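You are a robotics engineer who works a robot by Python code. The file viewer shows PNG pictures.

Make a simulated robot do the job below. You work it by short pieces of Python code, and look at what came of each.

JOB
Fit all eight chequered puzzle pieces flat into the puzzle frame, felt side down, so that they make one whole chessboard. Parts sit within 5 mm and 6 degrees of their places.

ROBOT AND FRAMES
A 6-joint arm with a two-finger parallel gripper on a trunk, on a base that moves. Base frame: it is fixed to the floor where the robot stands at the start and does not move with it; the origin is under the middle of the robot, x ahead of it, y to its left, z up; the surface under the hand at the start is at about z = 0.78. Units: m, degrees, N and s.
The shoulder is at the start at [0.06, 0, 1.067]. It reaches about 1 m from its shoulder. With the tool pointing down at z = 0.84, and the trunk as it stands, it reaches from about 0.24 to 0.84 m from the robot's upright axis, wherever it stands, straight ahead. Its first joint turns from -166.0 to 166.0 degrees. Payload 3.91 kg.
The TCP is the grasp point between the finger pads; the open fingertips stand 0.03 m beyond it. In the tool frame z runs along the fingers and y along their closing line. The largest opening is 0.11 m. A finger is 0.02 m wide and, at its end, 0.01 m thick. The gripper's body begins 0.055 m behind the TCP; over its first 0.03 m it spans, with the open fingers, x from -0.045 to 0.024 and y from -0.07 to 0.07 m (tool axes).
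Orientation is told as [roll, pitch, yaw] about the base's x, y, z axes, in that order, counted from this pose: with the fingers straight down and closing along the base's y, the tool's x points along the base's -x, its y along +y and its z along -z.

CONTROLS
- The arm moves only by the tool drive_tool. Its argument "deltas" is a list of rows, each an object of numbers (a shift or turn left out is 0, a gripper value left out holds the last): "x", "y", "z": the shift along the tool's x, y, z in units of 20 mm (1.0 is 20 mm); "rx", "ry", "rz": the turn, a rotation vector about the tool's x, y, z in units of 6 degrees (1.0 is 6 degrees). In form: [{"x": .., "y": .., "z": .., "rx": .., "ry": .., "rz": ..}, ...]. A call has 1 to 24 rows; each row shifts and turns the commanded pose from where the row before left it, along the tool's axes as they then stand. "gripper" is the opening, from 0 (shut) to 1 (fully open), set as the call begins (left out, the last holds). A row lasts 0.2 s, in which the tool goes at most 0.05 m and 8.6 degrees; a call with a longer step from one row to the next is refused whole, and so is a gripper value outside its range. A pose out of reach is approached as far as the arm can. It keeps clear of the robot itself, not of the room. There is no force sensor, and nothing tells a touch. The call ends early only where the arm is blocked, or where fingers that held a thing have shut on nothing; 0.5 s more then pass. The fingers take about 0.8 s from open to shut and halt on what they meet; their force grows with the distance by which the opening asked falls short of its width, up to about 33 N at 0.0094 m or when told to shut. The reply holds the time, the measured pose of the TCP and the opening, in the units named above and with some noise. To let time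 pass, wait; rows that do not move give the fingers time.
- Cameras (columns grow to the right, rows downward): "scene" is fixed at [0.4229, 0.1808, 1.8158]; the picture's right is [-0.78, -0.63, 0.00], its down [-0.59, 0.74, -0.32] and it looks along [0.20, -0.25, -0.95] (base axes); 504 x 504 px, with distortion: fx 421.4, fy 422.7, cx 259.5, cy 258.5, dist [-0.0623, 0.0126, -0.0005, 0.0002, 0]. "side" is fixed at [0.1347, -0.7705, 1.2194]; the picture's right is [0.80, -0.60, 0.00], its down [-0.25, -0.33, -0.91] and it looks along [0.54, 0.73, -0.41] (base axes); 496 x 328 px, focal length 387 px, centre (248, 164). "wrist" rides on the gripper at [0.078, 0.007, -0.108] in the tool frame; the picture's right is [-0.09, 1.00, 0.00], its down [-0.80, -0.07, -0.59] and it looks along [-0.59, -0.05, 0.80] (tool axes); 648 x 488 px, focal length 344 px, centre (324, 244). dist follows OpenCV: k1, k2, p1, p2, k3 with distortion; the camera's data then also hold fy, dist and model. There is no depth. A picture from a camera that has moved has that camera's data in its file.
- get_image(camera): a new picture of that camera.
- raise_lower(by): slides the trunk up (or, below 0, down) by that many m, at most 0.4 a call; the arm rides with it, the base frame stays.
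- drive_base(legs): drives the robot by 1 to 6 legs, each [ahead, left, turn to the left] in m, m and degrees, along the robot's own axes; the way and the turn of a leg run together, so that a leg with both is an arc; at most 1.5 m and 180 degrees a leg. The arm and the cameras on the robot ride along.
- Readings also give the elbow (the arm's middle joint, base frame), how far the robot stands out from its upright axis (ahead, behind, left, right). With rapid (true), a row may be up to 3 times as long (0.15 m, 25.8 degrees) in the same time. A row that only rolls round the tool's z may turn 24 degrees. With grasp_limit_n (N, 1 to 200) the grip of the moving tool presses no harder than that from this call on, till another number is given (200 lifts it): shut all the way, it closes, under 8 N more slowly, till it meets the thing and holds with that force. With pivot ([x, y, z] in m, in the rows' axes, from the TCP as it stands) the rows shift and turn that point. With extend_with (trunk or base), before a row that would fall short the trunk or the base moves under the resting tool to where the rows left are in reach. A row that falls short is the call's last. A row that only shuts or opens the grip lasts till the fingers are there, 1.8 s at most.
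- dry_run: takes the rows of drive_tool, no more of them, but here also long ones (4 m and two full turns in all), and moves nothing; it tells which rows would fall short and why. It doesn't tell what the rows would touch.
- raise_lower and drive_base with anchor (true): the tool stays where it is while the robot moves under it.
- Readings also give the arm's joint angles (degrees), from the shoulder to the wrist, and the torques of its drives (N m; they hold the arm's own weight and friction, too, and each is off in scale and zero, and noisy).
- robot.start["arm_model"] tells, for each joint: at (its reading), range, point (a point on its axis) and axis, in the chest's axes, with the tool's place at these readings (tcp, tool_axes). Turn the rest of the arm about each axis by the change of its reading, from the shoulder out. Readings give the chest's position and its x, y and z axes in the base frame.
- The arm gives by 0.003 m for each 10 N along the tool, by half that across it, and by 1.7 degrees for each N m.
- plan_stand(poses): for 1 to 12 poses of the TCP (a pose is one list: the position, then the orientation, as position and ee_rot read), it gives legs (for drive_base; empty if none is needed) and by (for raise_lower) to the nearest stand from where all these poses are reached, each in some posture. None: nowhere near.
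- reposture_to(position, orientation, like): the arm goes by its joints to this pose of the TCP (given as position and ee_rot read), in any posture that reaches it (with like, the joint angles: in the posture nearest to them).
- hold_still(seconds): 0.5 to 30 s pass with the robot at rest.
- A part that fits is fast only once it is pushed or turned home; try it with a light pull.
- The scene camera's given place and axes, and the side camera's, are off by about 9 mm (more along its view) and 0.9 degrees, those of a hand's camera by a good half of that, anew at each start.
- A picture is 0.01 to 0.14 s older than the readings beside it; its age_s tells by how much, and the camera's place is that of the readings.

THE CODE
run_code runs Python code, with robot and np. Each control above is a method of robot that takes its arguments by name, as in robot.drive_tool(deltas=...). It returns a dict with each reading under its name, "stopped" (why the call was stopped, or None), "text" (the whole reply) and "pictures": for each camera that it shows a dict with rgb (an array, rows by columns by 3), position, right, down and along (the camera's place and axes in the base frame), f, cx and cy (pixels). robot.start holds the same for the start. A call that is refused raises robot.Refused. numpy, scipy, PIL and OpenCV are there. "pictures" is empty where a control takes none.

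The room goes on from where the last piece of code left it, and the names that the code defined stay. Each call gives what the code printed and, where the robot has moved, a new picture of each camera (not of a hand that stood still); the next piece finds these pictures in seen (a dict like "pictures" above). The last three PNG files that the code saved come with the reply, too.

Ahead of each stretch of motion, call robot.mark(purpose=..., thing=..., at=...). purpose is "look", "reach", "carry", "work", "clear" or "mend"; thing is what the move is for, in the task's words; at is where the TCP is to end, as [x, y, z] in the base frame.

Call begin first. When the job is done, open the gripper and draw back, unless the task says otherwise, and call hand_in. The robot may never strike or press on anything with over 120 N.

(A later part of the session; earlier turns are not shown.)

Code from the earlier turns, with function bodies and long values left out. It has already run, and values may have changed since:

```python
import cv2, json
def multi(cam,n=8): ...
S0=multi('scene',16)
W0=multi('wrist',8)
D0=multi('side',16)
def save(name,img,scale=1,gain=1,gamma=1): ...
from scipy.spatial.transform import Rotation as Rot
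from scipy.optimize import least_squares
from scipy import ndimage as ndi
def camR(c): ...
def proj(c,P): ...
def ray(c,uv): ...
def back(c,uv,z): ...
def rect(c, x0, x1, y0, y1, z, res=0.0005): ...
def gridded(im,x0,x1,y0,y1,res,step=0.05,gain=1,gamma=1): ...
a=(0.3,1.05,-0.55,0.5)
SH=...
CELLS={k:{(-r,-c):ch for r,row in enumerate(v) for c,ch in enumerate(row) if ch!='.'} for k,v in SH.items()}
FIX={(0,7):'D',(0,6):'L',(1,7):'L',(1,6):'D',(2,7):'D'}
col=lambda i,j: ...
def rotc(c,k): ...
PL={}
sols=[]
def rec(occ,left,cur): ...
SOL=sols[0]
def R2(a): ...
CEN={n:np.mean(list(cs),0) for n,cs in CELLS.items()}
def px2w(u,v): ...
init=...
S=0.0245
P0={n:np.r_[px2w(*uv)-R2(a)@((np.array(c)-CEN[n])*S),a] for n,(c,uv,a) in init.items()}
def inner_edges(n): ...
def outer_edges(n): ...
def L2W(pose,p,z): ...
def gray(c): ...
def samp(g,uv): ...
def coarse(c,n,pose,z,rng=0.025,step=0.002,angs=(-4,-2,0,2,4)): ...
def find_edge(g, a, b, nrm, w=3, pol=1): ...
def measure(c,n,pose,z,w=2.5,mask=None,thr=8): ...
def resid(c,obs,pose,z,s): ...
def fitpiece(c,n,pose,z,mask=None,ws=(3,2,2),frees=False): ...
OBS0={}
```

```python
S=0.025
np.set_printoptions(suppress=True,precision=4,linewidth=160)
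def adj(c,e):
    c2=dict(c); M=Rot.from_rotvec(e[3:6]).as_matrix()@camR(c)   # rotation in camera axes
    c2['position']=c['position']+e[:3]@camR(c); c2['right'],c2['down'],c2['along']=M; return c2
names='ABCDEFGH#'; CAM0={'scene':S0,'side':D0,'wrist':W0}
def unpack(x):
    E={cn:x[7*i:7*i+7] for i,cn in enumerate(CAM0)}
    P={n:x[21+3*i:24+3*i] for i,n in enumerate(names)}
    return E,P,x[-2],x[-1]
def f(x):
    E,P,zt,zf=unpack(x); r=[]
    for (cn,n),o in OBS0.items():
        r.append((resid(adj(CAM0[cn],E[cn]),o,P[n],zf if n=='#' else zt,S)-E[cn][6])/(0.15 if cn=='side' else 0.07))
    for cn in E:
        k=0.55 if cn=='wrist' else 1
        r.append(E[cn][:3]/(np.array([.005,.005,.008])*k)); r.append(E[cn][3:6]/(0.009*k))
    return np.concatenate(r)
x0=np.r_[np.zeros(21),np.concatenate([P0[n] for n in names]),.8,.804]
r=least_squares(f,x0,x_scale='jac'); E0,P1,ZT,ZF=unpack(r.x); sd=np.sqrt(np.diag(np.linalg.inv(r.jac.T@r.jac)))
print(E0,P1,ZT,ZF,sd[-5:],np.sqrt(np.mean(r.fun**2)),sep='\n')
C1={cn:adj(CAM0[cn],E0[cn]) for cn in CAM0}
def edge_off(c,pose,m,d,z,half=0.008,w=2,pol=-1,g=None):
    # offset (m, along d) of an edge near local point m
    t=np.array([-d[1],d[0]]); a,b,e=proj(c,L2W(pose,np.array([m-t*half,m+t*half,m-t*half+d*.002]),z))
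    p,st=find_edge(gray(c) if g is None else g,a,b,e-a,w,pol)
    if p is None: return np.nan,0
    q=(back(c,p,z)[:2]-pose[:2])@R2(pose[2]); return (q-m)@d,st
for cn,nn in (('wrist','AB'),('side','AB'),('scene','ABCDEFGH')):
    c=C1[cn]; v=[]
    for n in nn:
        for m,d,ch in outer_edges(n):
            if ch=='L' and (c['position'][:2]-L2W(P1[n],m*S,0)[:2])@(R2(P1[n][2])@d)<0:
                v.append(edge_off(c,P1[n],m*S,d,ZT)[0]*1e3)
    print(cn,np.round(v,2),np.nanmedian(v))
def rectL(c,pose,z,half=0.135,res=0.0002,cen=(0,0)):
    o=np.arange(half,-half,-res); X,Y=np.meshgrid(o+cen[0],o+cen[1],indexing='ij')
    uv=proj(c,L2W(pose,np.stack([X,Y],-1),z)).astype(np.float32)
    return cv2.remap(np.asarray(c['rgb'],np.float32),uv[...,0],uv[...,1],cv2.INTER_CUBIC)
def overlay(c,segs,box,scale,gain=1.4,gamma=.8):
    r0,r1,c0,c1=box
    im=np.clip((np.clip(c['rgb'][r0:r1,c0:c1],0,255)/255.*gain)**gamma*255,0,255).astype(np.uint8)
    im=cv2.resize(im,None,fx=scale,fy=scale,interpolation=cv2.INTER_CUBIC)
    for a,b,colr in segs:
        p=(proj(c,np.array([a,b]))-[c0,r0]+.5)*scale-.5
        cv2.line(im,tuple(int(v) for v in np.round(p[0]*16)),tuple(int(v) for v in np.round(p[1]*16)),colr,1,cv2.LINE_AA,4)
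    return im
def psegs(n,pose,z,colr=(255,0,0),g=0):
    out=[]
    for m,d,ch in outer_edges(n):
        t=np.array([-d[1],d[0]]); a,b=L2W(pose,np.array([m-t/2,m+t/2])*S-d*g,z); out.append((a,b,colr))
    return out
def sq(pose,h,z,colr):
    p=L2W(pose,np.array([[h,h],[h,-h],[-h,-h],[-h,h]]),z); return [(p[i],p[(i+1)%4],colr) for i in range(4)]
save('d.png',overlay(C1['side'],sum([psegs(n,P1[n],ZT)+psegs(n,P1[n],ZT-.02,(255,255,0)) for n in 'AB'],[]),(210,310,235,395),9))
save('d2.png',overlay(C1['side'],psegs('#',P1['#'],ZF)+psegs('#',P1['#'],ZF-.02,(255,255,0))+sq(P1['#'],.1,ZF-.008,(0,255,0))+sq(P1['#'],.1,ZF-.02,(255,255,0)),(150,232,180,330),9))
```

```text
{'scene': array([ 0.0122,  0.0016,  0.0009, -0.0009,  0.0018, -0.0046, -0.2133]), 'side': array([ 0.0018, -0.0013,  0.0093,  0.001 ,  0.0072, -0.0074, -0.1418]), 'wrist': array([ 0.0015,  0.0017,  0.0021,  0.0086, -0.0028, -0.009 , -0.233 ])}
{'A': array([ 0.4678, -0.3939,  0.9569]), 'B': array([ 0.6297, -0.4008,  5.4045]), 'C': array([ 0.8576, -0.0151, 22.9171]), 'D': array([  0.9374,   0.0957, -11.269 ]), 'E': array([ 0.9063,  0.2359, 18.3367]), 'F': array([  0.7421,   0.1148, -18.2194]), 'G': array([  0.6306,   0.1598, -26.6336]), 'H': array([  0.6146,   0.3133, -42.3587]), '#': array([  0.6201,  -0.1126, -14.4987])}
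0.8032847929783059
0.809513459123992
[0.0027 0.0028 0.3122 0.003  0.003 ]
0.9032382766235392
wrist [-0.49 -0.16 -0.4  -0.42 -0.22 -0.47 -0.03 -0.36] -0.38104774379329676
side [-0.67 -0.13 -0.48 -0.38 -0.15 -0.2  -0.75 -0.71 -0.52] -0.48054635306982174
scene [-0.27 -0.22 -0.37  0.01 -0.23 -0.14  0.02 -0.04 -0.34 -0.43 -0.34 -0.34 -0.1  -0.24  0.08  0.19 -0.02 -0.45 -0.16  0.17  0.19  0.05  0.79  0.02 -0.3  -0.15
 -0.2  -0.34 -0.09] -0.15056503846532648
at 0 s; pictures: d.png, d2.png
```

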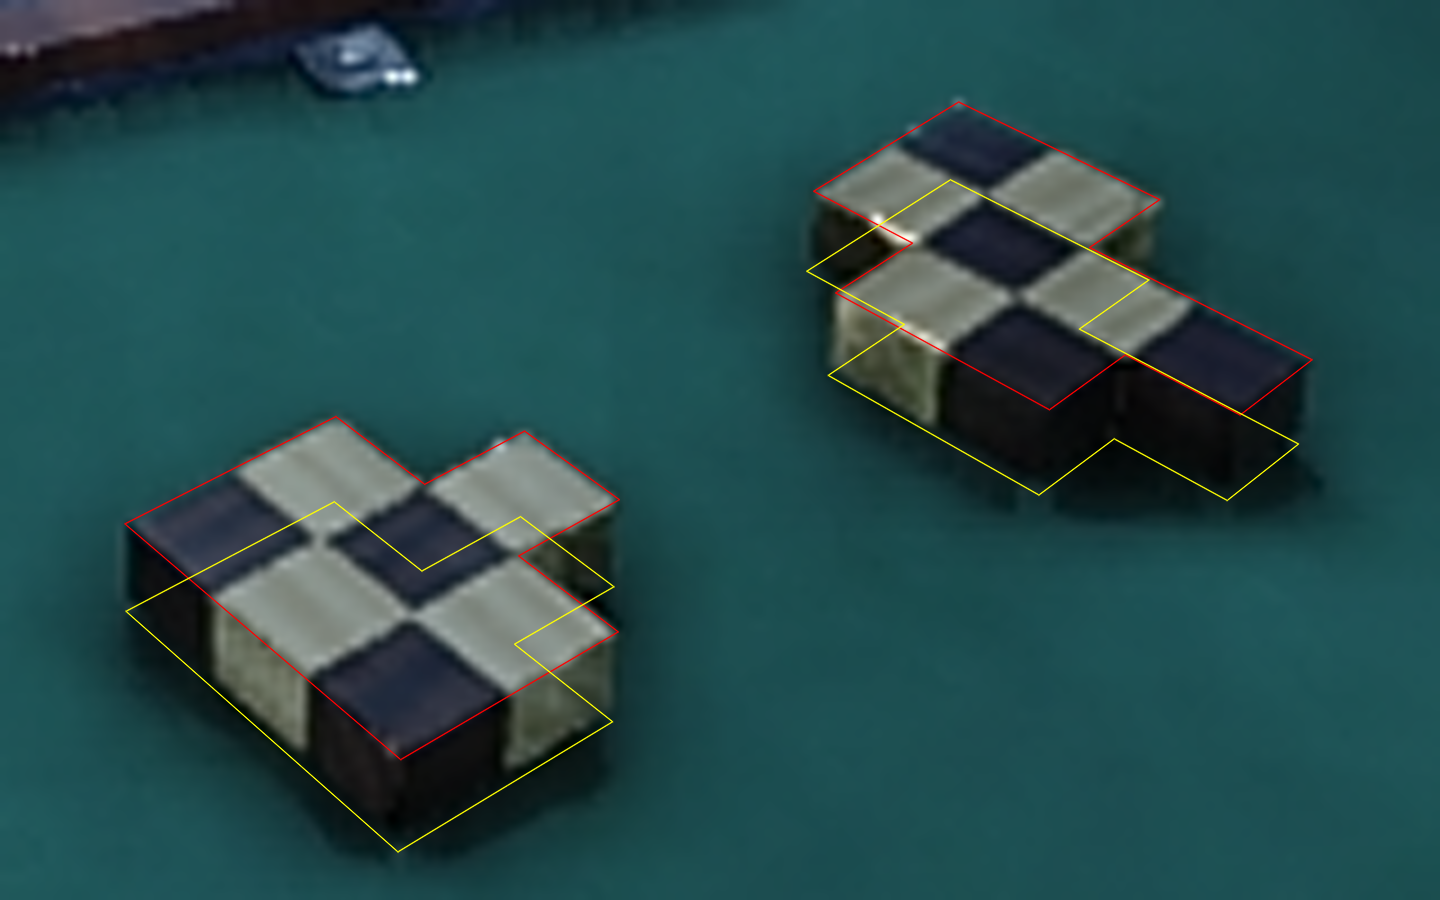

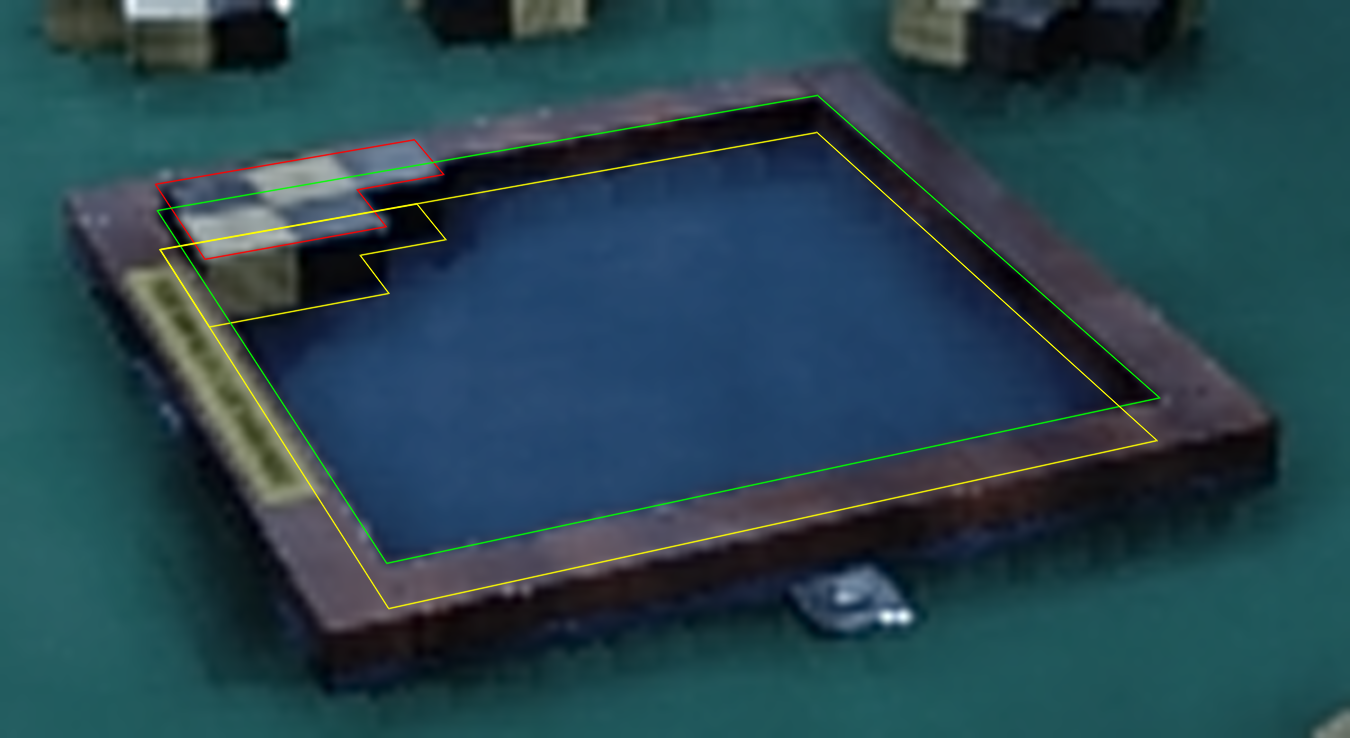

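```python
import time
t=time.time()
rs=[robot.get_image(camera='wrist') for i in range(20)]
print(time.time()-t, rs[0].keys()); print(rs[0]['text'])
pp=np.array([r['pictures']['wrist']['position'] for r in rs]); print(pp.mean(0),pp.std(0))
if 'position' in rs[0]:
    pp=np.array([r['position']+r['ee_rot']+[r['grip_width']] for r in rs]); print(pp.mean(0),pp.std(0))
print(np.std([r['pictures']['wrist']['rgb'].astype(float) for r in rs],0).mean())
for z in (.3,.5,.75): print(z,back(C1['scene'],np.array([[368,448],[430,365],[305,410]]),z))
print('table',back(C1['scene'],np.array([[26,259],[147,458],[467,213],[329,68]]),.785))
save('w.png',np.concatenate([W0['rgb'][150:340,60:250],W0['rgb'][140:330,440:630]],1),4,1.3,.8)
save('d.png',D0['rgb'][0:125,115:235],8,2,.7)
```

```text
4.740760087966919 dict_keys(['stopped', 'text', 'taken', 'pictures'])
taken
[ 0.2651 -0.3419  1.2347] [0. 0. 0.]
3.08509772662026
0.3 [[ 0.0342  0.0753  0.3   ]
 [ 0.014  -0.2853  0.3   ]
 [ 0.2729  0.1084  0.3   ]]
0.5 [[ 0.0842  0.0883  0.5   ]
 [ 0.0666 -0.2246  0.5   ]
 [ 0.2913  0.1171  0.5   ]]
0.75 [[ 0.1467  0.1047  0.75  ]
 [ 0.1324 -0.1488  0.75  ]
 [ 0.3144  0.1279  0.75  ]]
table [[ 1.1101  0.2895  0.785 ]
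 [ 0.5338  0.4358  0.785 ]
 [ 0.2706 -0.5451  0.785 ]
 [ 0.8471 -0.7099  0.785 ]]
at 0 s; pictures: w.png, d.png
```

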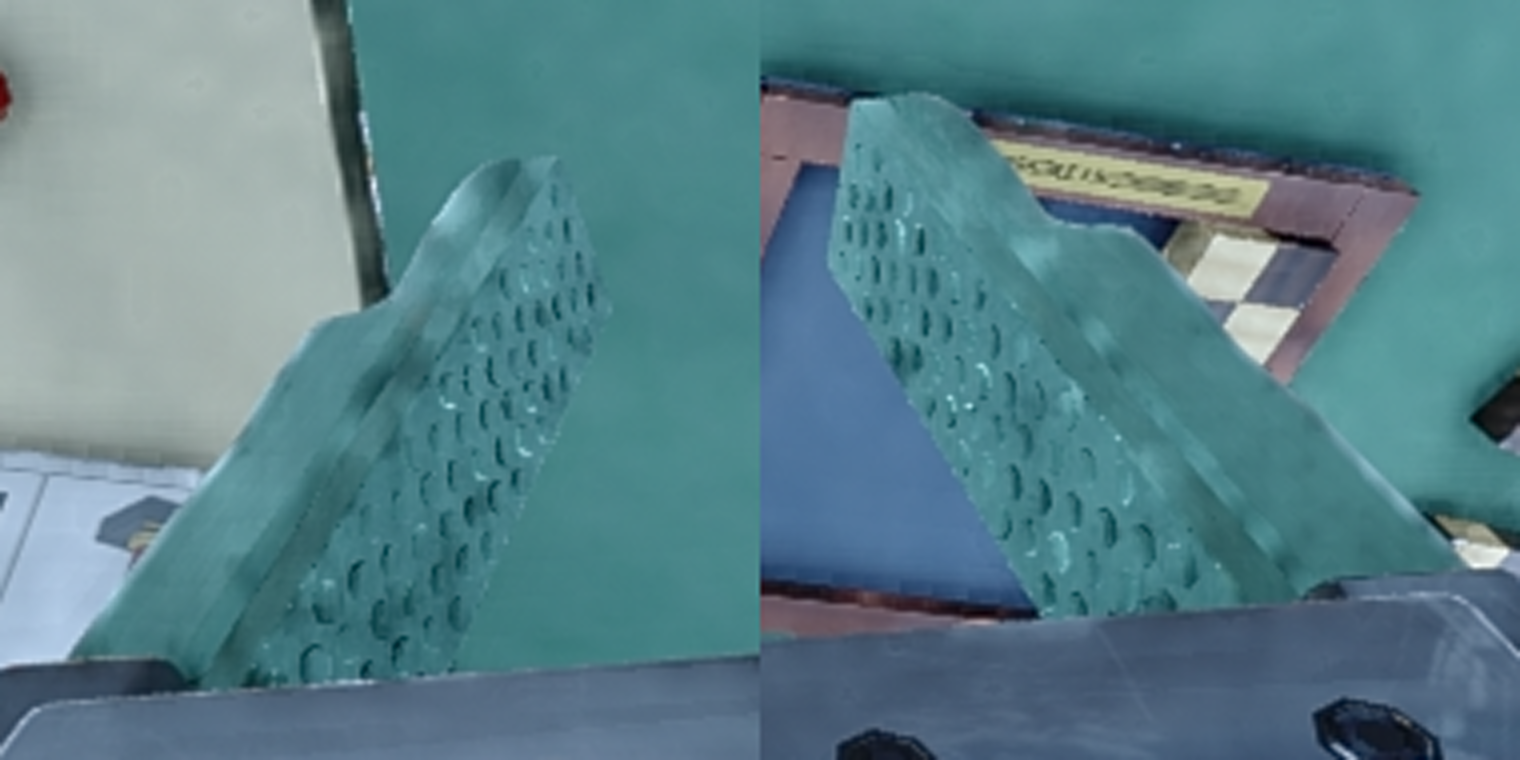

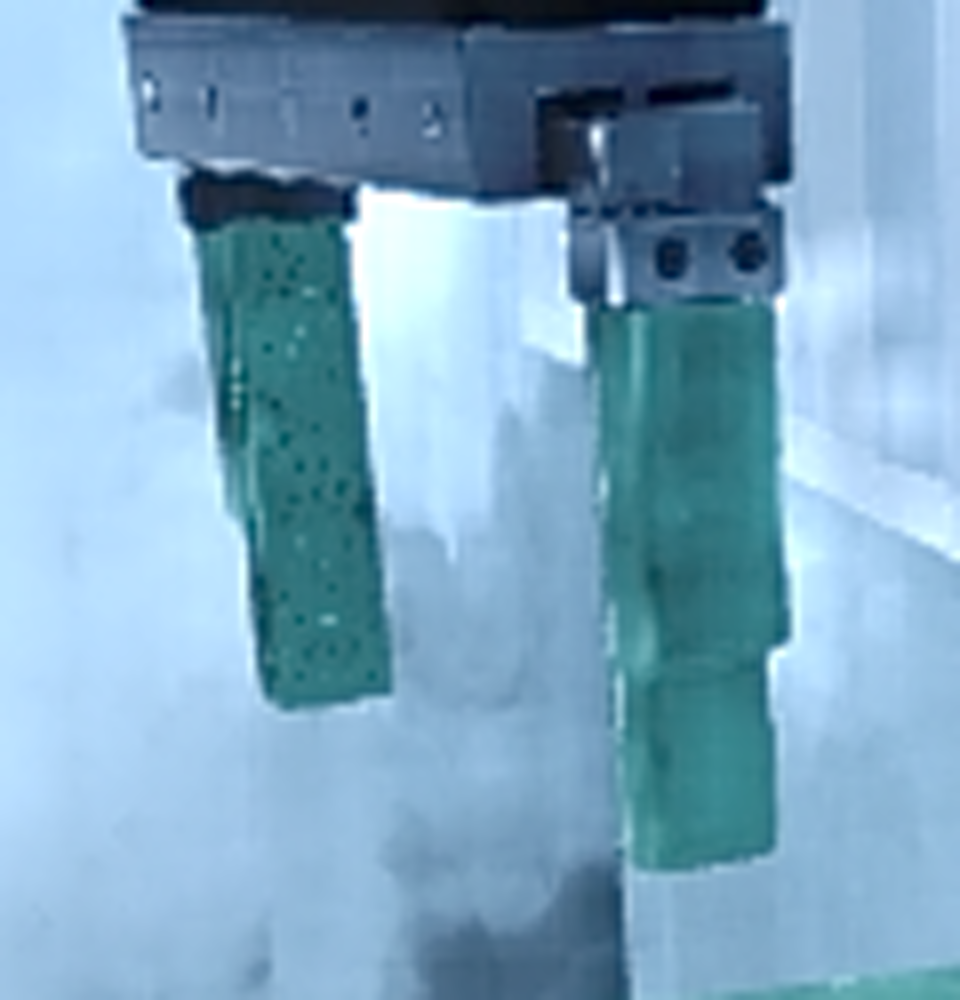

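```python
R_DOWN=np.diag([-1.,1,-1])
def Rtool(rpy): return Rot.from_euler('xyz',rpy,degrees=True).as_matrix()@R_DOWN
def rpy(R): return Rot.from_matrix(R@R_DOWN).as_euler('xyz',degrees=True)
LOG=[]
def log(r,n=6):
    w=multi('wrist',n); w['read']=r; LOG.append(w); return w
W0['read']=robot.start; LOG.append(W0)
robot.mark(purpose='reach',thing='first puzzle piece (T-shaped, near right)',at=[0.513,-0.349,1.127])
r=robot.drive_base(legs=[[0.17,0,0]]); print(r['text'])
W1=log(r)
for w in LOG:
    Rt=Rtool(w['read']['ee_rot']); print(w['position'],(w['position']-w['read']['position'])@Rt, (camR(w)@Rt).ravel())
```

```text
time: 1.8
position: [0.5137, -0.3483, 1.1274]
ee_rot: [0.1, 0.1, -0.1]
grip_width: 0.1099
joint angles: [42.5, 21.9, 0.0, 85.0, 0.0, 73.2, -42.6]
joint torques: [0.61, -15.13, 2.16, -8.6, -0.94, 0.08, 0.22]
elbow: [0.311, -0.0763, 1.4885]
trunk travel left (down, up): [-0.482, 0.058]
robot x, y, heading: [0.1716, 0.0023, -0.2]
stands out: [0.441, 0.28, 0.28, 0.419]
chest position: [0.1705, -0.0013, 1.067]
chest axes: [[1.0, 0.0, -0.0006], [0.0, 1.0, 0.001], [0.0006, -0.001, 1.0]]
[ 0.2651 -0.3419  1.2347] [ 0.0775  0.0068 -0.1072] [-0.0846  0.9964  0.0035 -0.8017 -0.066  -0.594  -0.5917 -0.053   0.8044]
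[ 0.4337 -0.3419  1.2351] [ 0.0802  0.0064 -0.1075] [-0.0843  0.9964  0.0013 -0.8006 -0.067  -0.5955 -0.5933 -0.0512  0.8034]
at 2 s; pictures: scene, wrist, side
```

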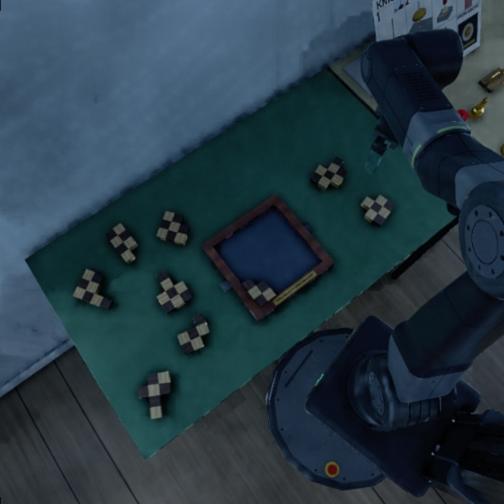

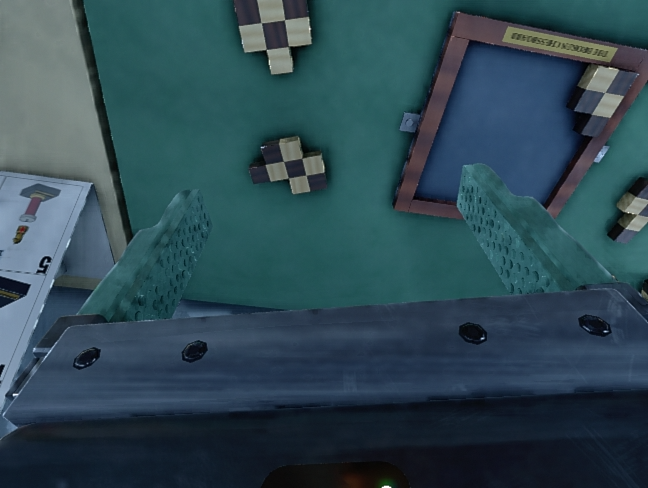

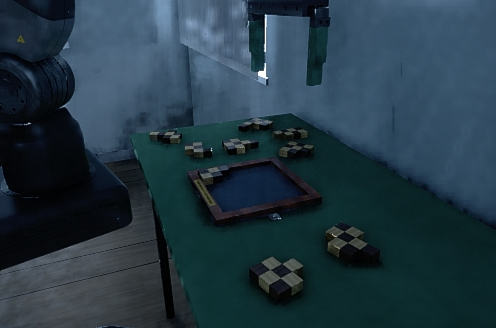

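```python
print(seen['wrist']['position'])
for i in range(3):
    r=robot.hold_still(seconds=0.5); w=robot.get_image(camera='wrist')['pictures']['wrist']
    print(r['position'],r['ee_rot'],r['robot x, y, heading'],r['chest position'],r['joint angles'],w['position'],w['along'],w['right'])
LOG.pop(); W1=log(r)
```

```text
[ 0.4337 -0.3419  1.2351]
[0.5135, -0.3483, 1.1275] [0.1, 0.0, -0.1] [0.1718, 0.0023, -0.2] [0.1705, -0.0013, 1.067] [42.6, 21.9, 0.0, 85.0, 0.0, 73.2, -42.6] [ 0.4335 -0.3419  1.2352] [ 0.592  -0.0509 -0.8043] [0.0862 0.9962 0.0004]
[0.5136, -0.3483, 1.1275] [0.1, 0.0, -0.1] [0.1718, 0.0023, -0.2] [0.1706, -0.0013, 1.067] [42.6, 21.9, 0.0, 85.0, 0.0, 73.2, -42.6] [ 0.4335 -0.3419  1.2352] [ 0.5921 -0.051  -0.8043] [0.0863 0.9962 0.0004]
[0.5135, -0.3483, 1.1275] [0.1, 0.0, -0.1] [0.1718, 0.0023, -0.2] [0.1705, -0.0013, 1.067] [42.6, 21.9, 0.0, 85.0, 0.0, 73.2, -42.6] [ 0.4335 -0.3419  1.2352] [ 0.592  -0.051  -0.8043] [0.0863 0.9962 0.0004]
at 3 s; pictures: scene, wrist, side
```

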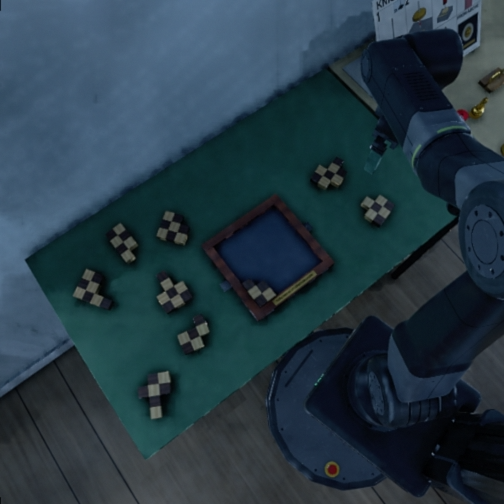

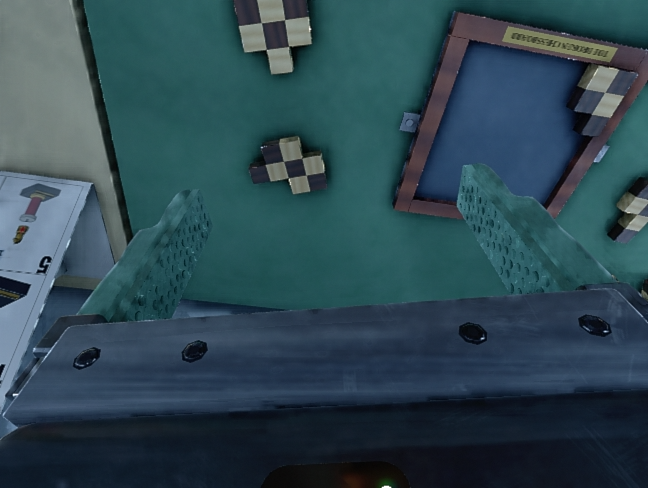

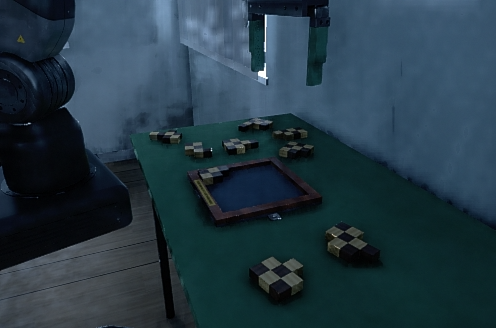

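```python
CUR=r
GR={'A':((1,4),-90,3),'G':((3.2,6.5),0,2),'E':((.5,1.2),90,2),'H':((4.03,3),0,1),'F':((5.0,1),0,3),'D':((5.98,1),0,3),'C':((6.2,6),0,3),'B':((5,4),0,3)}
def wrap(a): return (a+180)%360-180
def comp(a,b): return np.r_[a[:2]+R2(a[2])@b[:2],wrap(a[2]+b[2])]
def inv(a): return np.r_[-R2(-a[2])@a[:2],-a[2]]
NOM={n:np.r_[(R2(90*SOL[n][0])@CEN[n]+SOL[n][1:3]-3.5)*S,wrap(90*SOL[n][0])] for n in SOL}   # piece in board
NOM['#']=np.zeros(3)
GB={n:np.r_[(np.array(g[0])-3.5)*S,g[1]] for n,g in GR.items()}   # tool in board
GP={n:comp(inv(NOM[n]),GB[n]) for n in GR}   # tool in piece
POSE=dict(P1)
for n in GR: print(n,comp(POSE[n],GP[n]),comp(POSE['#'],GB[n]))
def cur4(): return np.r_[CUR['position'],CUR['ee_rot'][2]]
def unwrap_yaw(p):
    az=np.degrees(np.arctan2(p[1],p[0]-0.23)); return az+wrap(p[3]-az)
def path(wps,vmax=0.042,wmax=8.0,blend=0.04,nmin=2):
    wps=[np.array(w,float) for w in wps]; pts=[wps[0]]
    for i in range(1,len(wps)-1):
        a,b,c=wps[i-1:i+2]; la=np.linalg.norm((b-a)[:3]); lc=np.linalg.norm((c-b)[:3])
        p=b+(a-b)*min(.5,blend/la); q=b+(c-b)*min(.5,blend/lc)
        pts+= [(1-t)**2*p+2*t*(1-t)*b+t*t*q for t in np.linspace(0,1,12)]
    pts.append(wps[-1]); pts=np.array(pts); d=np.diff(pts,axis=0)
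    s=np.r_[0,np.cumsum(np.maximum(np.linalg.norm(d[:,:3],axis=1)/vmax,np.abs(d[:,3])/wmax)+1e-9)]
    n=nmin
    while True:
        v=np.minimum(1,np.minimum(np.arange(n)+.7,np.arange(n)[::-1]+.5)/2.2)
        if v.sum()>=s[-1]: break
        n+=1
    u=np.r_[0,np.cumsum(v)]/v.sum()*s[-1]
    return np.stack([np.interp(u,s,pts[:,k]) for k in range(4)],1)
def rows_of(P,tilt0=(0,0),tilt1=None):
    rows=[]; n=len(P)-1; tilt0=np.array(tilt0,float); tilt1=tilt0 if tilt1 is None else np.array(tilt1,float)
    Rs=[Rtool([*(tilt0+(tilt1-tilt0)*i/n),P[i,3]]) for i in range(n+1)]
    for i in range(n):
        d=Rs[i].T@(P[i+1,:3]-P[i,:3])/0.02; w=Rot.from_matrix(Rs[i].T@Rs[i+1]).as_rotvec(degrees=True)/6
        rows.append({k:round(float(v),5) for k,v in zip(('x','y','z','rx','ry','rz'),np.r_[d,w])})
    return rows
CMD=cur4()
def go(wps,grip=None,level=False,dry=False,extra={},**kw):
    global CUR,CMD
    W=[cur4()]+[np.array(w,float) for w in wps]
    for w in W: w[3]=unwrap_yaw(w)
    P=path(W,**kw); rows=rows_of(P,CUR['ee_rot'][:2],(0,0)) if level else rows_of(P)
    if dry: print(len(rows),robot.dry_run(deltas=rows[:24])['text']); return
    for k in range(0,len(rows),24):
        a=dict(extra); 
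        if grip is not None: a['gripper']=float(grip/0.11)
        CUR=robot.drive_tool(deltas=rows[k:k+24],**a)
        if CUR['stopped']: print('STOPPED',CUR['text']); raise RuntimeError('stopped')
    CMD=CMD+W[-1]-W[0]; CUR['cmd']=CMD.copy()
    print(len(rows),'rows; aim',W[-1],'cmd',CMD,'read',CUR['position'],CUR['ee_rot'],CUR['grip_width'],'tq',CUR['joint torques'],'chest',CUR['chest position'])
    return CUR
g=comp(POSE['A'],GP['A']); tgt=[g[0],g[1],ZT+0.03+0.022,g[2]]
go([[g[0],g[1],0.92,g[2]],tgt],dry=True)
robot.mark(purpose='reach',thing='first puzzle piece (T-shaped, near right)',at=[float(v) for v in tgt[:3]])
go([[g[0],g[1],0.92,g[2]],tgt],grip=0.09); print(CUR['text'],CUR['pictures'].keys())
W2=log(CUR); Sd2=multi('side',8)
```

```text
A [  0.4749  -0.3938 -89.0431] [   0.5627   -0.0848 -104.4987]
G [ 0.6254  0.168  63.3664] [  0.6316  -0.0381 -14.4987]
E [  0.9217   0.2292 -71.6633] [ 0.533  -0.1495 75.5013]
H [ 0.637   0.3325 47.6413] [  0.6298  -0.128  -14.4987]
F [  0.7184   0.1226 161.7806] [  0.6407  -0.1825 -14.4987]
D [ 0.9415  0.0798 78.731 ] [  0.6644  -0.1886 -14.4987]
C [ 0.8605 -0.0173 22.9171] [  0.7011  -0.069  -14.4987]
B [  0.6291  -0.3945 -84.5955] [  0.6595  -0.1099 -14.4987]
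15 every row is in reach
15 rows; aim [  0.4749  -0.3938   0.8553 -89.0431] cmd [  0.4749  -0.3938   0.8553 -89.0431] read [0.4734, -0.3932, 0.8556] [0.0, 0.3, -88.7] 0.09 tq [0.34, -21.74, 1.89, -3.82, -0.54, -0.06, 0.17] chest [0.1707, -0.0018, 1.067]
time: 7.2
position: [0.4734, -0.3932, 0.8556]
ee_rot: [0.0, 0.3, -88.7]
grip_width: 0.09
joint angles: [50.2, 49.3, 0.0, 96.0, 0.4, 34.9, 38.2]
joint torques: [0.34, -21.74, 1.89, -3.82, -0.54, -0.06, 0.17]
elbow: [0.4183, -0.2239, 1.3872]
joints allow a turn about the tool's z of: [130.0, -210.0]
trunk travel left (down, up): [-0.482, 0.058]
robot x, y, heading: [0.1718, 0.0023, -0.2]
stands out: [0.412, 0.28, 0.28, 0.445]
chest position: [0.1707, -0.0018, 1.067]
chest axes: [[1.0, 0.0, -0.0006], [0.0, 1.0, 0.0015], [0.0006, -0.0015, 1.0]] dict_keys([])
at 7 s; pictures: scene, wrist, side
```

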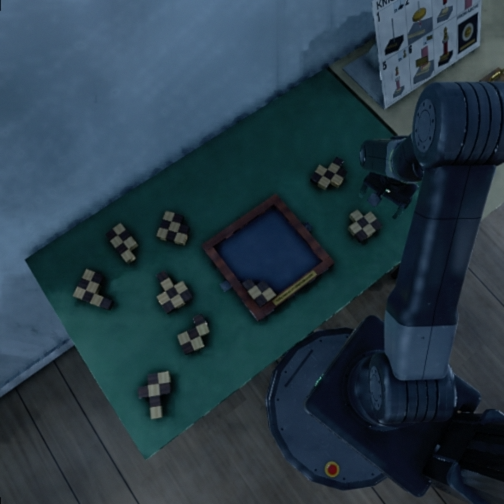

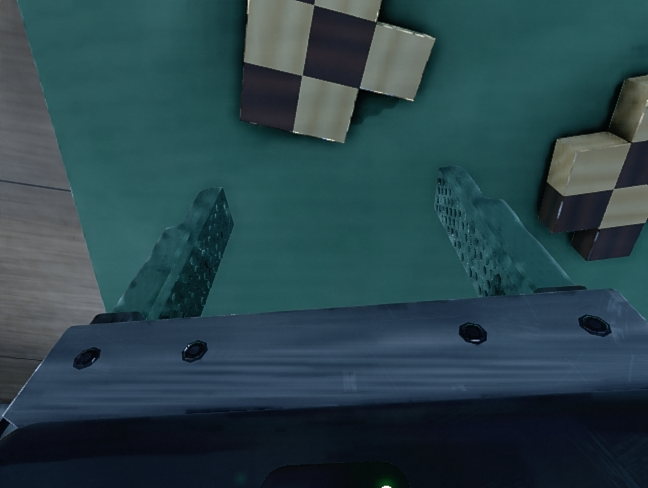

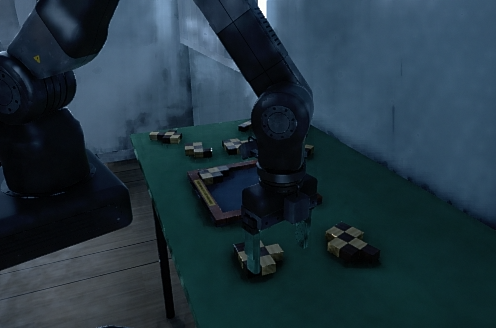

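```python
def scene_check(names,n=6,rng=0.004):
    c=adj(multi('scene',n),E0['scene']); out={}
    for k in names:
        z=ZF if k in PLACED else ZT
        try:
            p=coarse(c,k,POSE[k],z,rng=rng,angs=(0,)); x,o,e=fitpiece(c,k,p,z,ws=(2,1.5,1.5)); out[k]=(x[:3],o)
            print(k,x[:3],'moved mm/deg',np.round((x[:3]-POSE[k])*[1e3,1e3,1],2),len(o[0]),round(e,2))
        except Exception as ex: print(k,'not seen')
    return c,out
PLACED={'#'}
Sc2,o=scene_check('BCDEFGH#')
p=coarse(Sc2,'A',POSE['A']+[0,.05,-10],ZT,rng=.02,angs=range(-12,13,3)); x,oA,e=fitpiece(Sc2,'A',p,ZT,ws=(2,1.5,1.5)); print(x,e)
POSE['A']=x[:3]
c=adj(W2,E0['wrist'])
for n in 'AB':
    p=coarse(c,n,POSE[n],ZT,rng=.006,step=.001,angs=(0,)); x,o,e=fitpiece(c,n,p,ZT,ws=(10,4,2),frees=True); print(n,x,POSE[n],len(o[0]),e)
c=adj(W1,E0['wrist'])
for n in 'AB#':
    z=ZF if n=='#' else ZT
    p=coarse(c,n,P1[n],z,rng=.006,step=.001,angs=(0,)); x,o,e=fitpiece(c,n,p,z,ws=(4,2,2),frees=True); print(n,x,P1[n],len(o[0]),e)
save('w.png',np.concatenate([W2['rgb'][170:250,180:260],W2['rgb'][150:230,415:495]],1),9,1.6,.8)
save('d.png',Sd2['rgb'][190:300,220:340],9,2,.7)
```

```text
B [ 0.6297 -0.4007  5.3026] moved mm/deg [ 0.02  0.04 -0.1 ] 18 0.06
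C [ 0.8576 -0.0151 22.9241] moved mm/deg [-0.02 -0.04  0.01] 20 0.05
D [  0.9374   0.0957 -11.249 ] moved mm/deg [0.   0.   0.02] 16 0.03
E [ 0.9063  0.2359 18.3806] moved mm/deg [0.05 0.01 0.04] 18 0.06
F [  0.7421   0.1148 -18.1093] moved mm/deg [0.01 0.01 0.11] 18 0.04
G [  0.6305   0.1598 -26.8207] moved mm/deg [-0.06 -0.04 -0.19] 12 0.05
H [  0.6146   0.3133 -42.3256] moved mm/deg [-0.01  0.01  0.03] 14 0.04
# [  0.62    -0.1127 -14.5628] moved mm/deg [-0.06 -0.08 -0.06] 10 0.03
[  0.4715  -0.3329 -16.4752  -0.1913   0.025 ] 0.045714204411905324
A [  0.4769  -0.3378 -16.4098  -0.2653   0.0252] [  0.4715  -0.3329 -16.4752] 12 0.048267667544283084
B [ 0.6369 -0.4066  5.3266 -0.1869  0.0253] [ 0.6297 -0.4008  5.4045] 9 0.03225351545424388
A [ 0.4672 -0.3935  1.0577 -0.2205  0.025 ] [ 0.4678 -0.3939  0.9569] 13 0.03290483333695985
B [ 0.6293 -0.4004  5.362  -0.2238  0.025 ] [ 0.6297 -0.4008  5.4045] 18 0.03161599967265091
# [  0.6202  -0.111  -14.3811  -0.1553   0.025 ] [  0.6201  -0.1126 -14.4987] 10 0.028815408606632238
at 7 s; pictures: w.png, d.png
```

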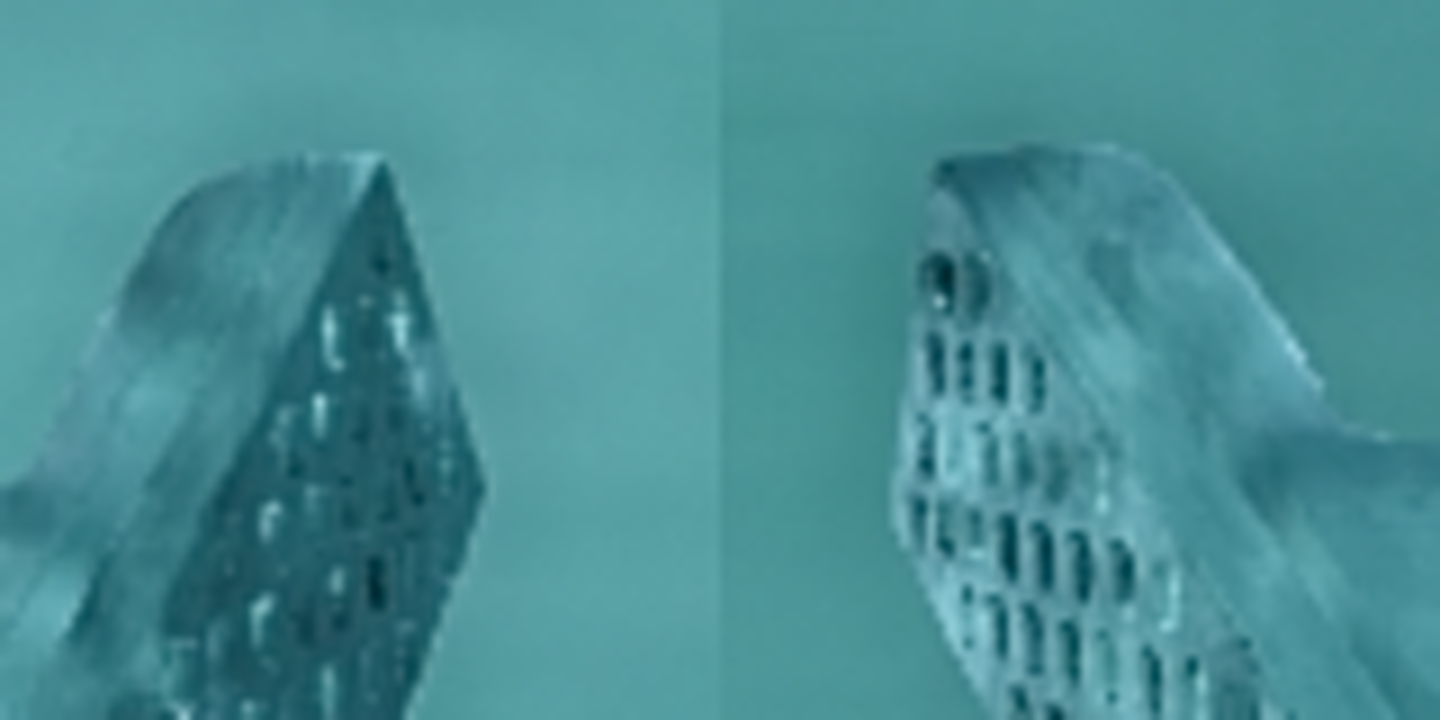

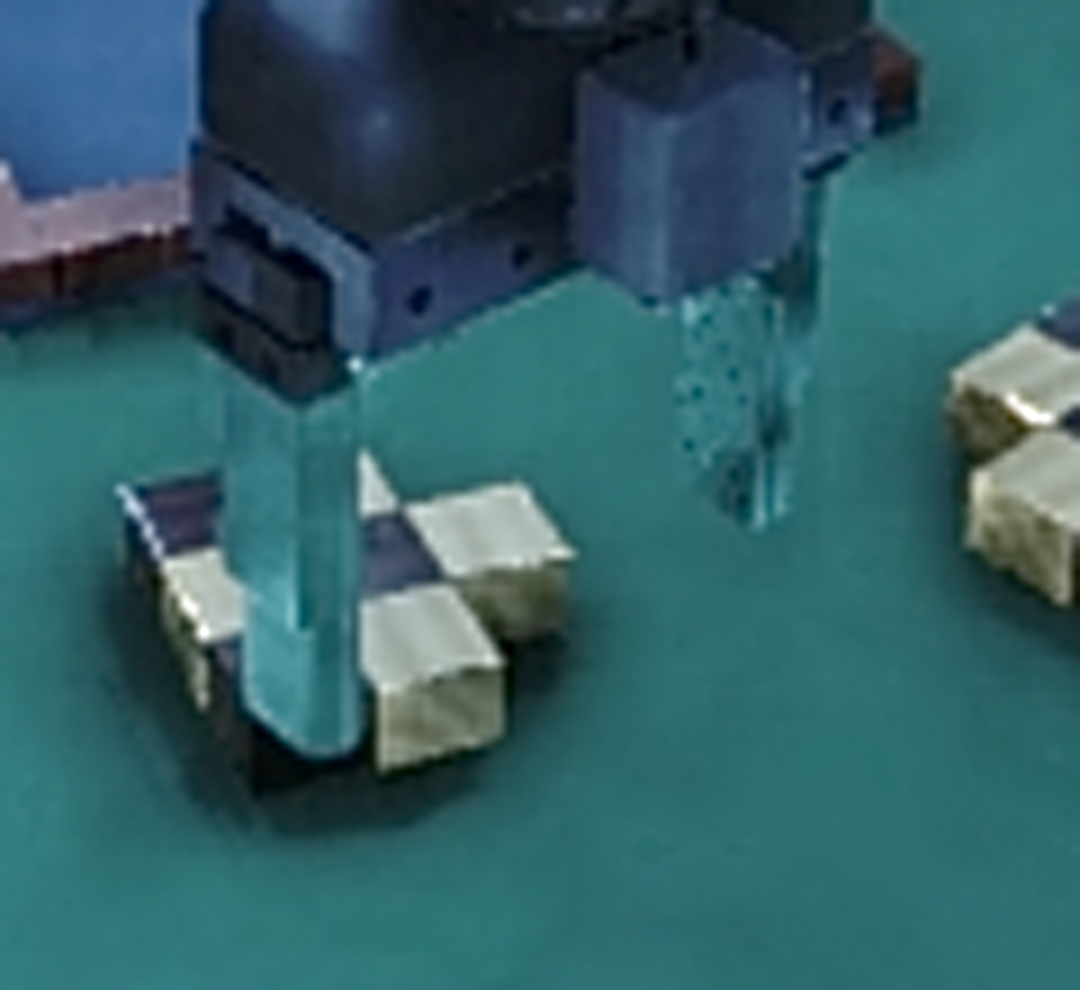

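```python
for w in LOG:
    Rt=Rtool(w['read']['ee_rot']); print((w['position']-w['read']['position'])@Rt, (camR(w)@Rt).ravel())
TC=np.array([0.078,0.007,-0.108]); RC=Rot.from_matrix(np.array([camR(w)@Rtool(w['read']['ee_rot']) for w in LOG])).mean().as_matrix()  # rows: cam axes in tool
def tool_from_cam(w):
    R=camR(w).T@RC; return w['position']-R@TC,R
def wcam(w,p,R,he):
    c=dict(w); M=Rot.from_rotvec(he[3:6]).as_matrix()@RC@R.T
    c['position']=p+R@(TC+he[:3]); c['right'],c['down'],c['along']=M; return c
# object states: key -> (piece, level, pose)
ST={n+'0':[n,1 if n=='#' else 0,P1[n].copy()] for n in names}; ST['A1']=['A',0,POSE['A'].copy()]
FOBS=[(cn,n+'0',o) for (cn,n),o in OBS0.items() if cn!='wrist']+[('scene','A1',oA)]
VIEWS=[]
def addview(w,keys,c,mask=None,rng=.008):
    ob=[]
    for k in keys:
        n,lv,p=ST[k]; z=ZF if lv else ZT
        if rng: p=coarse(c,n,p,z,rng=rng,step=.001,angs=(0,))
        x,o,e=fitpiece(c,n,p,z,mask=mask,ws=(5,3,2)); ob.append((k,o)); print(k,x[:4],len(o[0]),round(e,3))
    VIEWS.append({'w':w,'obs':ob,'d':np.zeros(6)})
addview(W0,['A0','B0'],adj(W0,E0['wrist'])); addview(W1,['A0','B0','#0'],adj(W1,E0['wrist']),rng=0)
c=adj(W2,E0['wrist']); c['position']=c['position']+[-.006,.005,.001]; addview(W2,['A1','B0'],c,rng=0)
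TIPS=[(.09,-1,1,(222.1,187.0)),(.09,-1,-1,(233.7,223.7)),(.09,1,1,(438.8,167.3)),(.09,1,-1,(433.4,207.6)),
      (.1099,-1,1,(198.9,188.9)),(.1099,-1,-1,(212.4,226.6)),(.1099,1,1,(462.4,164.6)),(.1099,1,-1,(456.6,205.1))]
G={'scene':E0['scene'].copy(),'side':E0['side'].copy(),'he':np.r_[np.zeros(6),-.22],'z':np.array([ZT,ZF]),'tip':np.array([.028,0,.01])}
def vpose(v,d=None):
    d=v['d'] if d is None else d
    p,R=tool_from_cam(v['w']); return p+d[:3],Rot.from_rotvec(d[3:]).as_matrix()@R
def BA(sc=(.0007,.0015),sr=(.0012,.003),show=True):
    global ZT,ZF
    blocks=[('G',k,len(v)) for k,v in G.items()]+[('S',k,3) for k in ST]+[('V',i,6) for i in range(len(VIEWS))]
    idx={};o=0
    for t,k,l in blocks: idx[t,k]=slice(o,o+l); o+=l
    x0=np.concatenate(list(G.values())+[s[2] for s in ST.values()]+[v['d'] for v in VIEWS])
    terms=[]
    for cn,k,ob in FOBS:
        terms.append(((('G',cn),('S',k),('G','z')),lambda e,p,z,cn=cn,k=k,ob=ob:(resid(adj(CAM0[cn],e),ob,p,z[ST[k][1]],S)-e[6])/(.2 if cn=='side' else .1)))
    for cn in ('scene','side'): terms.append(((('G',cn),),lambda e:e[:6]/[.007,.007,.01,.012,.012,.012]))
    terms.append(((('G','he'),),lambda e:e[:6]/[.004,.004,.005,.008,.008,.008]))
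    terms.append(((('G','tip'),),lambda t:(t-[.028,0,.01])/[.004,.0007,.001]))
    terms.append(((('G','he'),('G','tip')),lambda he,t:(proj(wcam(W0,np.zeros(3),np.eye(3),he),np.array([[sx*t[2],sy*(op/2+t[1]),t[0]] for op,sy,sx,uv in TIPS]))-np.array([q[3] for q in TIPS])).ravel()/0.8))
    for i,v in enumerate(VIEWS):
        for k,ob in v['obs']:
            terms.append(((('V',i),('G','he'),('S',k),('G','z')),lambda d,he,p,z,v=v,k=k,ob=ob:(resid(wcam(v['w'],*vpose(v,d),he),ob,p,z[ST[k][1]],S)-he[6])/.1))
        def pr(d,v=v):
            p,R=vpose(v,d); rd=v['w']['read']
            return np.r_[d[:3]/sc[0],d[3:]/sc[1],(p-rd['position'])/sr[0],Rot.from_matrix(R@Rtool(rd['ee_rot']).T).as_rotvec()/sr[1]]
        terms.append(((('V',i),),pr))
    x=x0.copy()
    for it in range(5):
        H=np.eye(len(x))*1e-6; b=np.zeros(len(x)); cost=0;m=0
        for ks,fn in terms:
            a=[x[idx[k]].copy() for k in ks]; r0=fn(*a); J=[];ii=[]
            for ai,k in zip(a,ks):
                for j in range(len(ai)):
                    ai[j]+=1e-6; J.append((fn(*a)-r0)/1e-6); ai[j]-=1e-6; ii.append(idx[k].start+j)
            J=np.array(J).T; wt=1/np.sqrt(1+(r0/3)**2) if it>1 else np.ones(len(r0))
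            H[np.ix_(ii,ii)]+=J.T@(J*wt[:,None]); b[ii]+=J.T@(r0*wt); cost+=r0@r0; m+=len(r0)
        x-=np.linalg.solve(H,b)
    Cv=np.linalg.inv(H); sd=np.sqrt(np.diag(Cv))
    for k in G: G[k]=x[idx['G',k]].copy()
    for k in ST: ST[k][2]=x[idx['S',k]].copy()
    for i,v in enumerate(VIEWS): v['d']=x[idx['V',i]].copy()
    ZT,ZF=G['z']
    for k in ST: POSE[ST[k][0]]=ST[k][2].copy()
    if show:
        a=np.zeros(len(x)); a[idx['G','z'].start]=1; a[idx['G','tip'].start]=1
        print('rms',np.sqrt(cost/m),'touch z',a@x,np.sqrt(a@Cv@a))
        for k in ('he','z','tip'): print(k,G[k],sd[idx['G',k]])
        for v in VIEWS[-8:]:
            p,R=vpose(v); print('true-camplace',np.round(v['d'][:3]*1e3,2),np.round(np.degrees(v['d'][3:]),2),'true-read',np.round((p-v['w']['read']['position'])*1e3,2),'true',p,np.round(rpy(R),2))
BA(); print(POSE)
```

```text
[ 0.0775  0.0068 -0.1072] [-0.0846  0.9964  0.0035 -0.8017 -0.066  -0.594  -0.5917 -0.053   0.8044]
[ 0.08    0.0064 -0.1077] [-0.0846  0.9964  0.0014 -0.8014 -0.0672 -0.5943 -0.5921 -0.0514  0.8042]
[ 0.0772  0.005  -0.1084] [-0.0871  0.9962 -0.0024 -0.8011 -0.0715 -0.5943 -0.5922 -0.0498  0.8043]
A0 [ 0.4678 -0.3939  1.0295 -0.2186] 16 0.033
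B0 [ 0.6297 -0.4008  5.3926 -0.2422] 18 0.036
A0 [ 0.4672 -0.3935  1.0594 -0.218 ] 13 0.033
B0 [ 0.6293 -0.4004  5.3633 -0.2274] 18 0.035
#0 [  0.6202  -0.111  -14.385   -0.1557] 10 0.029
A1 [  0.4709  -0.333  -16.2456   0.0144] 12 0.393
B0 [ 0.6317 -0.4025  5.0791 -0.2038] 9 0.217
rms 0.613947167349718 touch z 0.8296370983649746 0.001050893574092477
he [-0.0037 -0.0033  0.0017  0.0092  0.0015 -0.0114 -0.2229] [0.0006 0.0003 0.0028 0.0014 0.0018 0.0018 0.0109]
z [0.8032 0.8094] [0.0028 0.0028]
tip [0.0264 0.0007 0.0097] [0.0028 0.0004 0.0002]
true-camplace [-0.27  0.49  0.39] [ 0.07 -0.04 -0.  ] true-read [ 0.18  0.02 -0.44] true [ 0.3428 -0.3486  1.1271] [ 0.02 -0.01 -0.06]
true-camplace [ 0.52 -0.29  0.31] [-0.01  0.01  0.  ] true-read [-1.48 -0.83  0.01] true [ 0.512  -0.3491  1.1275] [ 0.06  0.01 -0.05]
true-camplace [ 0.58  0.35 -0.51] [0.02 0.06 0.02] true-read [-1.14 -0.54 -0.11] true [ 0.4723 -0.3937  0.8555] [  0.12   0.3  -88.78]
{'A': array([  0.4725,  -0.3383, -16.6358]), 'B': array([ 0.6303, -0.407 ,  5.1425]), 'C': array([ 0.8601, -0.0222, 22.644 ]), 'D': array([  0.9404,   0.0882, -11.5408]), 'E': array([ 0.9099,  0.2286, 18.0601]), 'F': array([  0.7452,   0.1082, -18.4899]), 'G': array([  0.6338,   0.1538, -26.8903]), 'H': array([  0.6186,   0.3073, -42.6426]), '#': array([  0.6224,  -0.1184, -14.5998])}
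at 7 s; pictures: none, as the robot has not moved
```

```python
def vcam(v): return wcam(v['w'],*vpose(v),G['he'])
def frame_meas(c,zr,h=0.1005,pol=1,w=3,sides=((1,0),(-1,0),(0,1),(0,-1)),thr=2):
    g=np.asarray(c['rgb'],np.float32)[...,0]; out=[]
    for d in sides:
        d=np.array(d,float); t=np.abs(np.array([-d[1],d[0]])); v=[];sl=[]
        for s in np.arange(-.0875,.09,.025):
            m=d*h+t*s; P=L2W(POSE['#'],m,zr); uv=proj(c,P)
            if uv.min()<15 or uv[0]>g.shape[1]-15 or uv[1]>g.shape[0]-15: v.append(np.nan); continue
            o,st=edge_off(c,POSE['#'],m,d,zr,half=.01,w=w,pol=pol,g=g); v.append((o+h)*1e3 if st>thr else np.nan)
            rr=c['position']-P; sl.append(rr[:2]@(R2(POSE['#'][2])@d)/rr[2])
        print(d,np.round(v,2),'slope',np.round(np.mean(sl),2) if sl else None)
for nm,c in (('scene',adj(S0,G['scene'])),('side',adj(D0,G['side'])),('w0',vcam(VIEWS[0])),('w1',vcam(VIEWS[1]))):
    print(nm); frame_meas(c,ZF-.008,w=2)
c=adj(Sd2,G['side']); p,R=vpose(VIEWS[2])
def fsegs(p,R,op):
    out=[]
    for sy in (-1,1):
        q=np.array([[.0097,sy*op/2,0],[-.0097,sy*op/2,0],[-.0097,sy*(op/2+.01),0],[.0097,sy*(op/2+.01),0]])+[0,0,G['tip'][0]]
        q=q@R.T+p; out+=[(q[i],q[(i+1)%4],(255,0,0)) for i in range(4)]
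    return out
save('d.png',overlay(c,fsegs(p,R,.09)+psegs('A',POSE['A'],ZT,(255,255,0))+psegs('A',POSE['A'],ZT-.018,(255,255,0)),(220,295,220,330),11,2,.7))
c=adj(D0,G['side']); p,R=vpose(VIEWS[0])
save('d2.png',overlay(c,fsegs(p,R,.11),(60,125,125,235),9,2,.7))
save('w.png',rectL(vcam(VIEWS[1]),POSE['#'],ZF-.008,res=.00025),1,1.3,.8)
```

```text
scene
[1. 0.] [100.2   97.9  100.57 100.25  99.9   97.42  96.34 100.35] slope -0.37
[-1.  0.] [100.7  102.28 102.57 102.7  102.47 102.69 104.34 102.08] slope 0.17
[0. 1.] [101.4     nan 103.03  99.66 100.16 100.31 100.46 100.08] slope 0.12
[ 0. -1.] [ 98.49  98.24 100.57 100.16 100.   100.17 100.35  98.68] slope -0.32
side
[1. 0.] [100.31 100.49 100.37 100.42 100.18 100.39 100.35 100.05] slope -0.97
[-1.  0.] [100.18 100.44 102.44 103.05 102.59 103.18 102.12 101.12] slope 0.49
[0. 1.] [106.75  91.18  91.29  99.4   98.98  99.33  99.86  99.49] slope -2.05
[ 0. -1.] [100.34 100.98 100.57 101.03 100.61 100.97 100.78 101.4 ] slope 1.56
w0
[1. 0.] [99.62 99.95 99.62 99.69 99.62 99.68 99.05 96.27] slope -0.89
[-1.  0.] [100.73    nan    nan 100.88 100.61 100.54    nan 100.82] slope 0.43
[0. 1.] [   nan 102.39    nan    nan    nan    nan 101.48    nan] slope -0.95
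[ 0. -1.] [100.4  100.47 100.34 100.22 100.67 100.56 100.43 100.54] slope 0.48
w1
[1. 0.] [100.13 100.16 100.49    nan    nan    nan    nan    nan] slope -0.51
[-1.  0.] [100.43 100.38 100.47 100.38 100.07 100.38 101.49 101.15] slope 0.05
[0. 1.] [   nan    nan  97.89 100.07 100.03  99.98 100.1   99.95] slope -0.85
[ 0. -1.] [100.35 100.24 100.39 100.42 100.45 100.57 100.38 100.25] slope 0.38
at 7 s; pictures: d.png, d2.png, w.png
```

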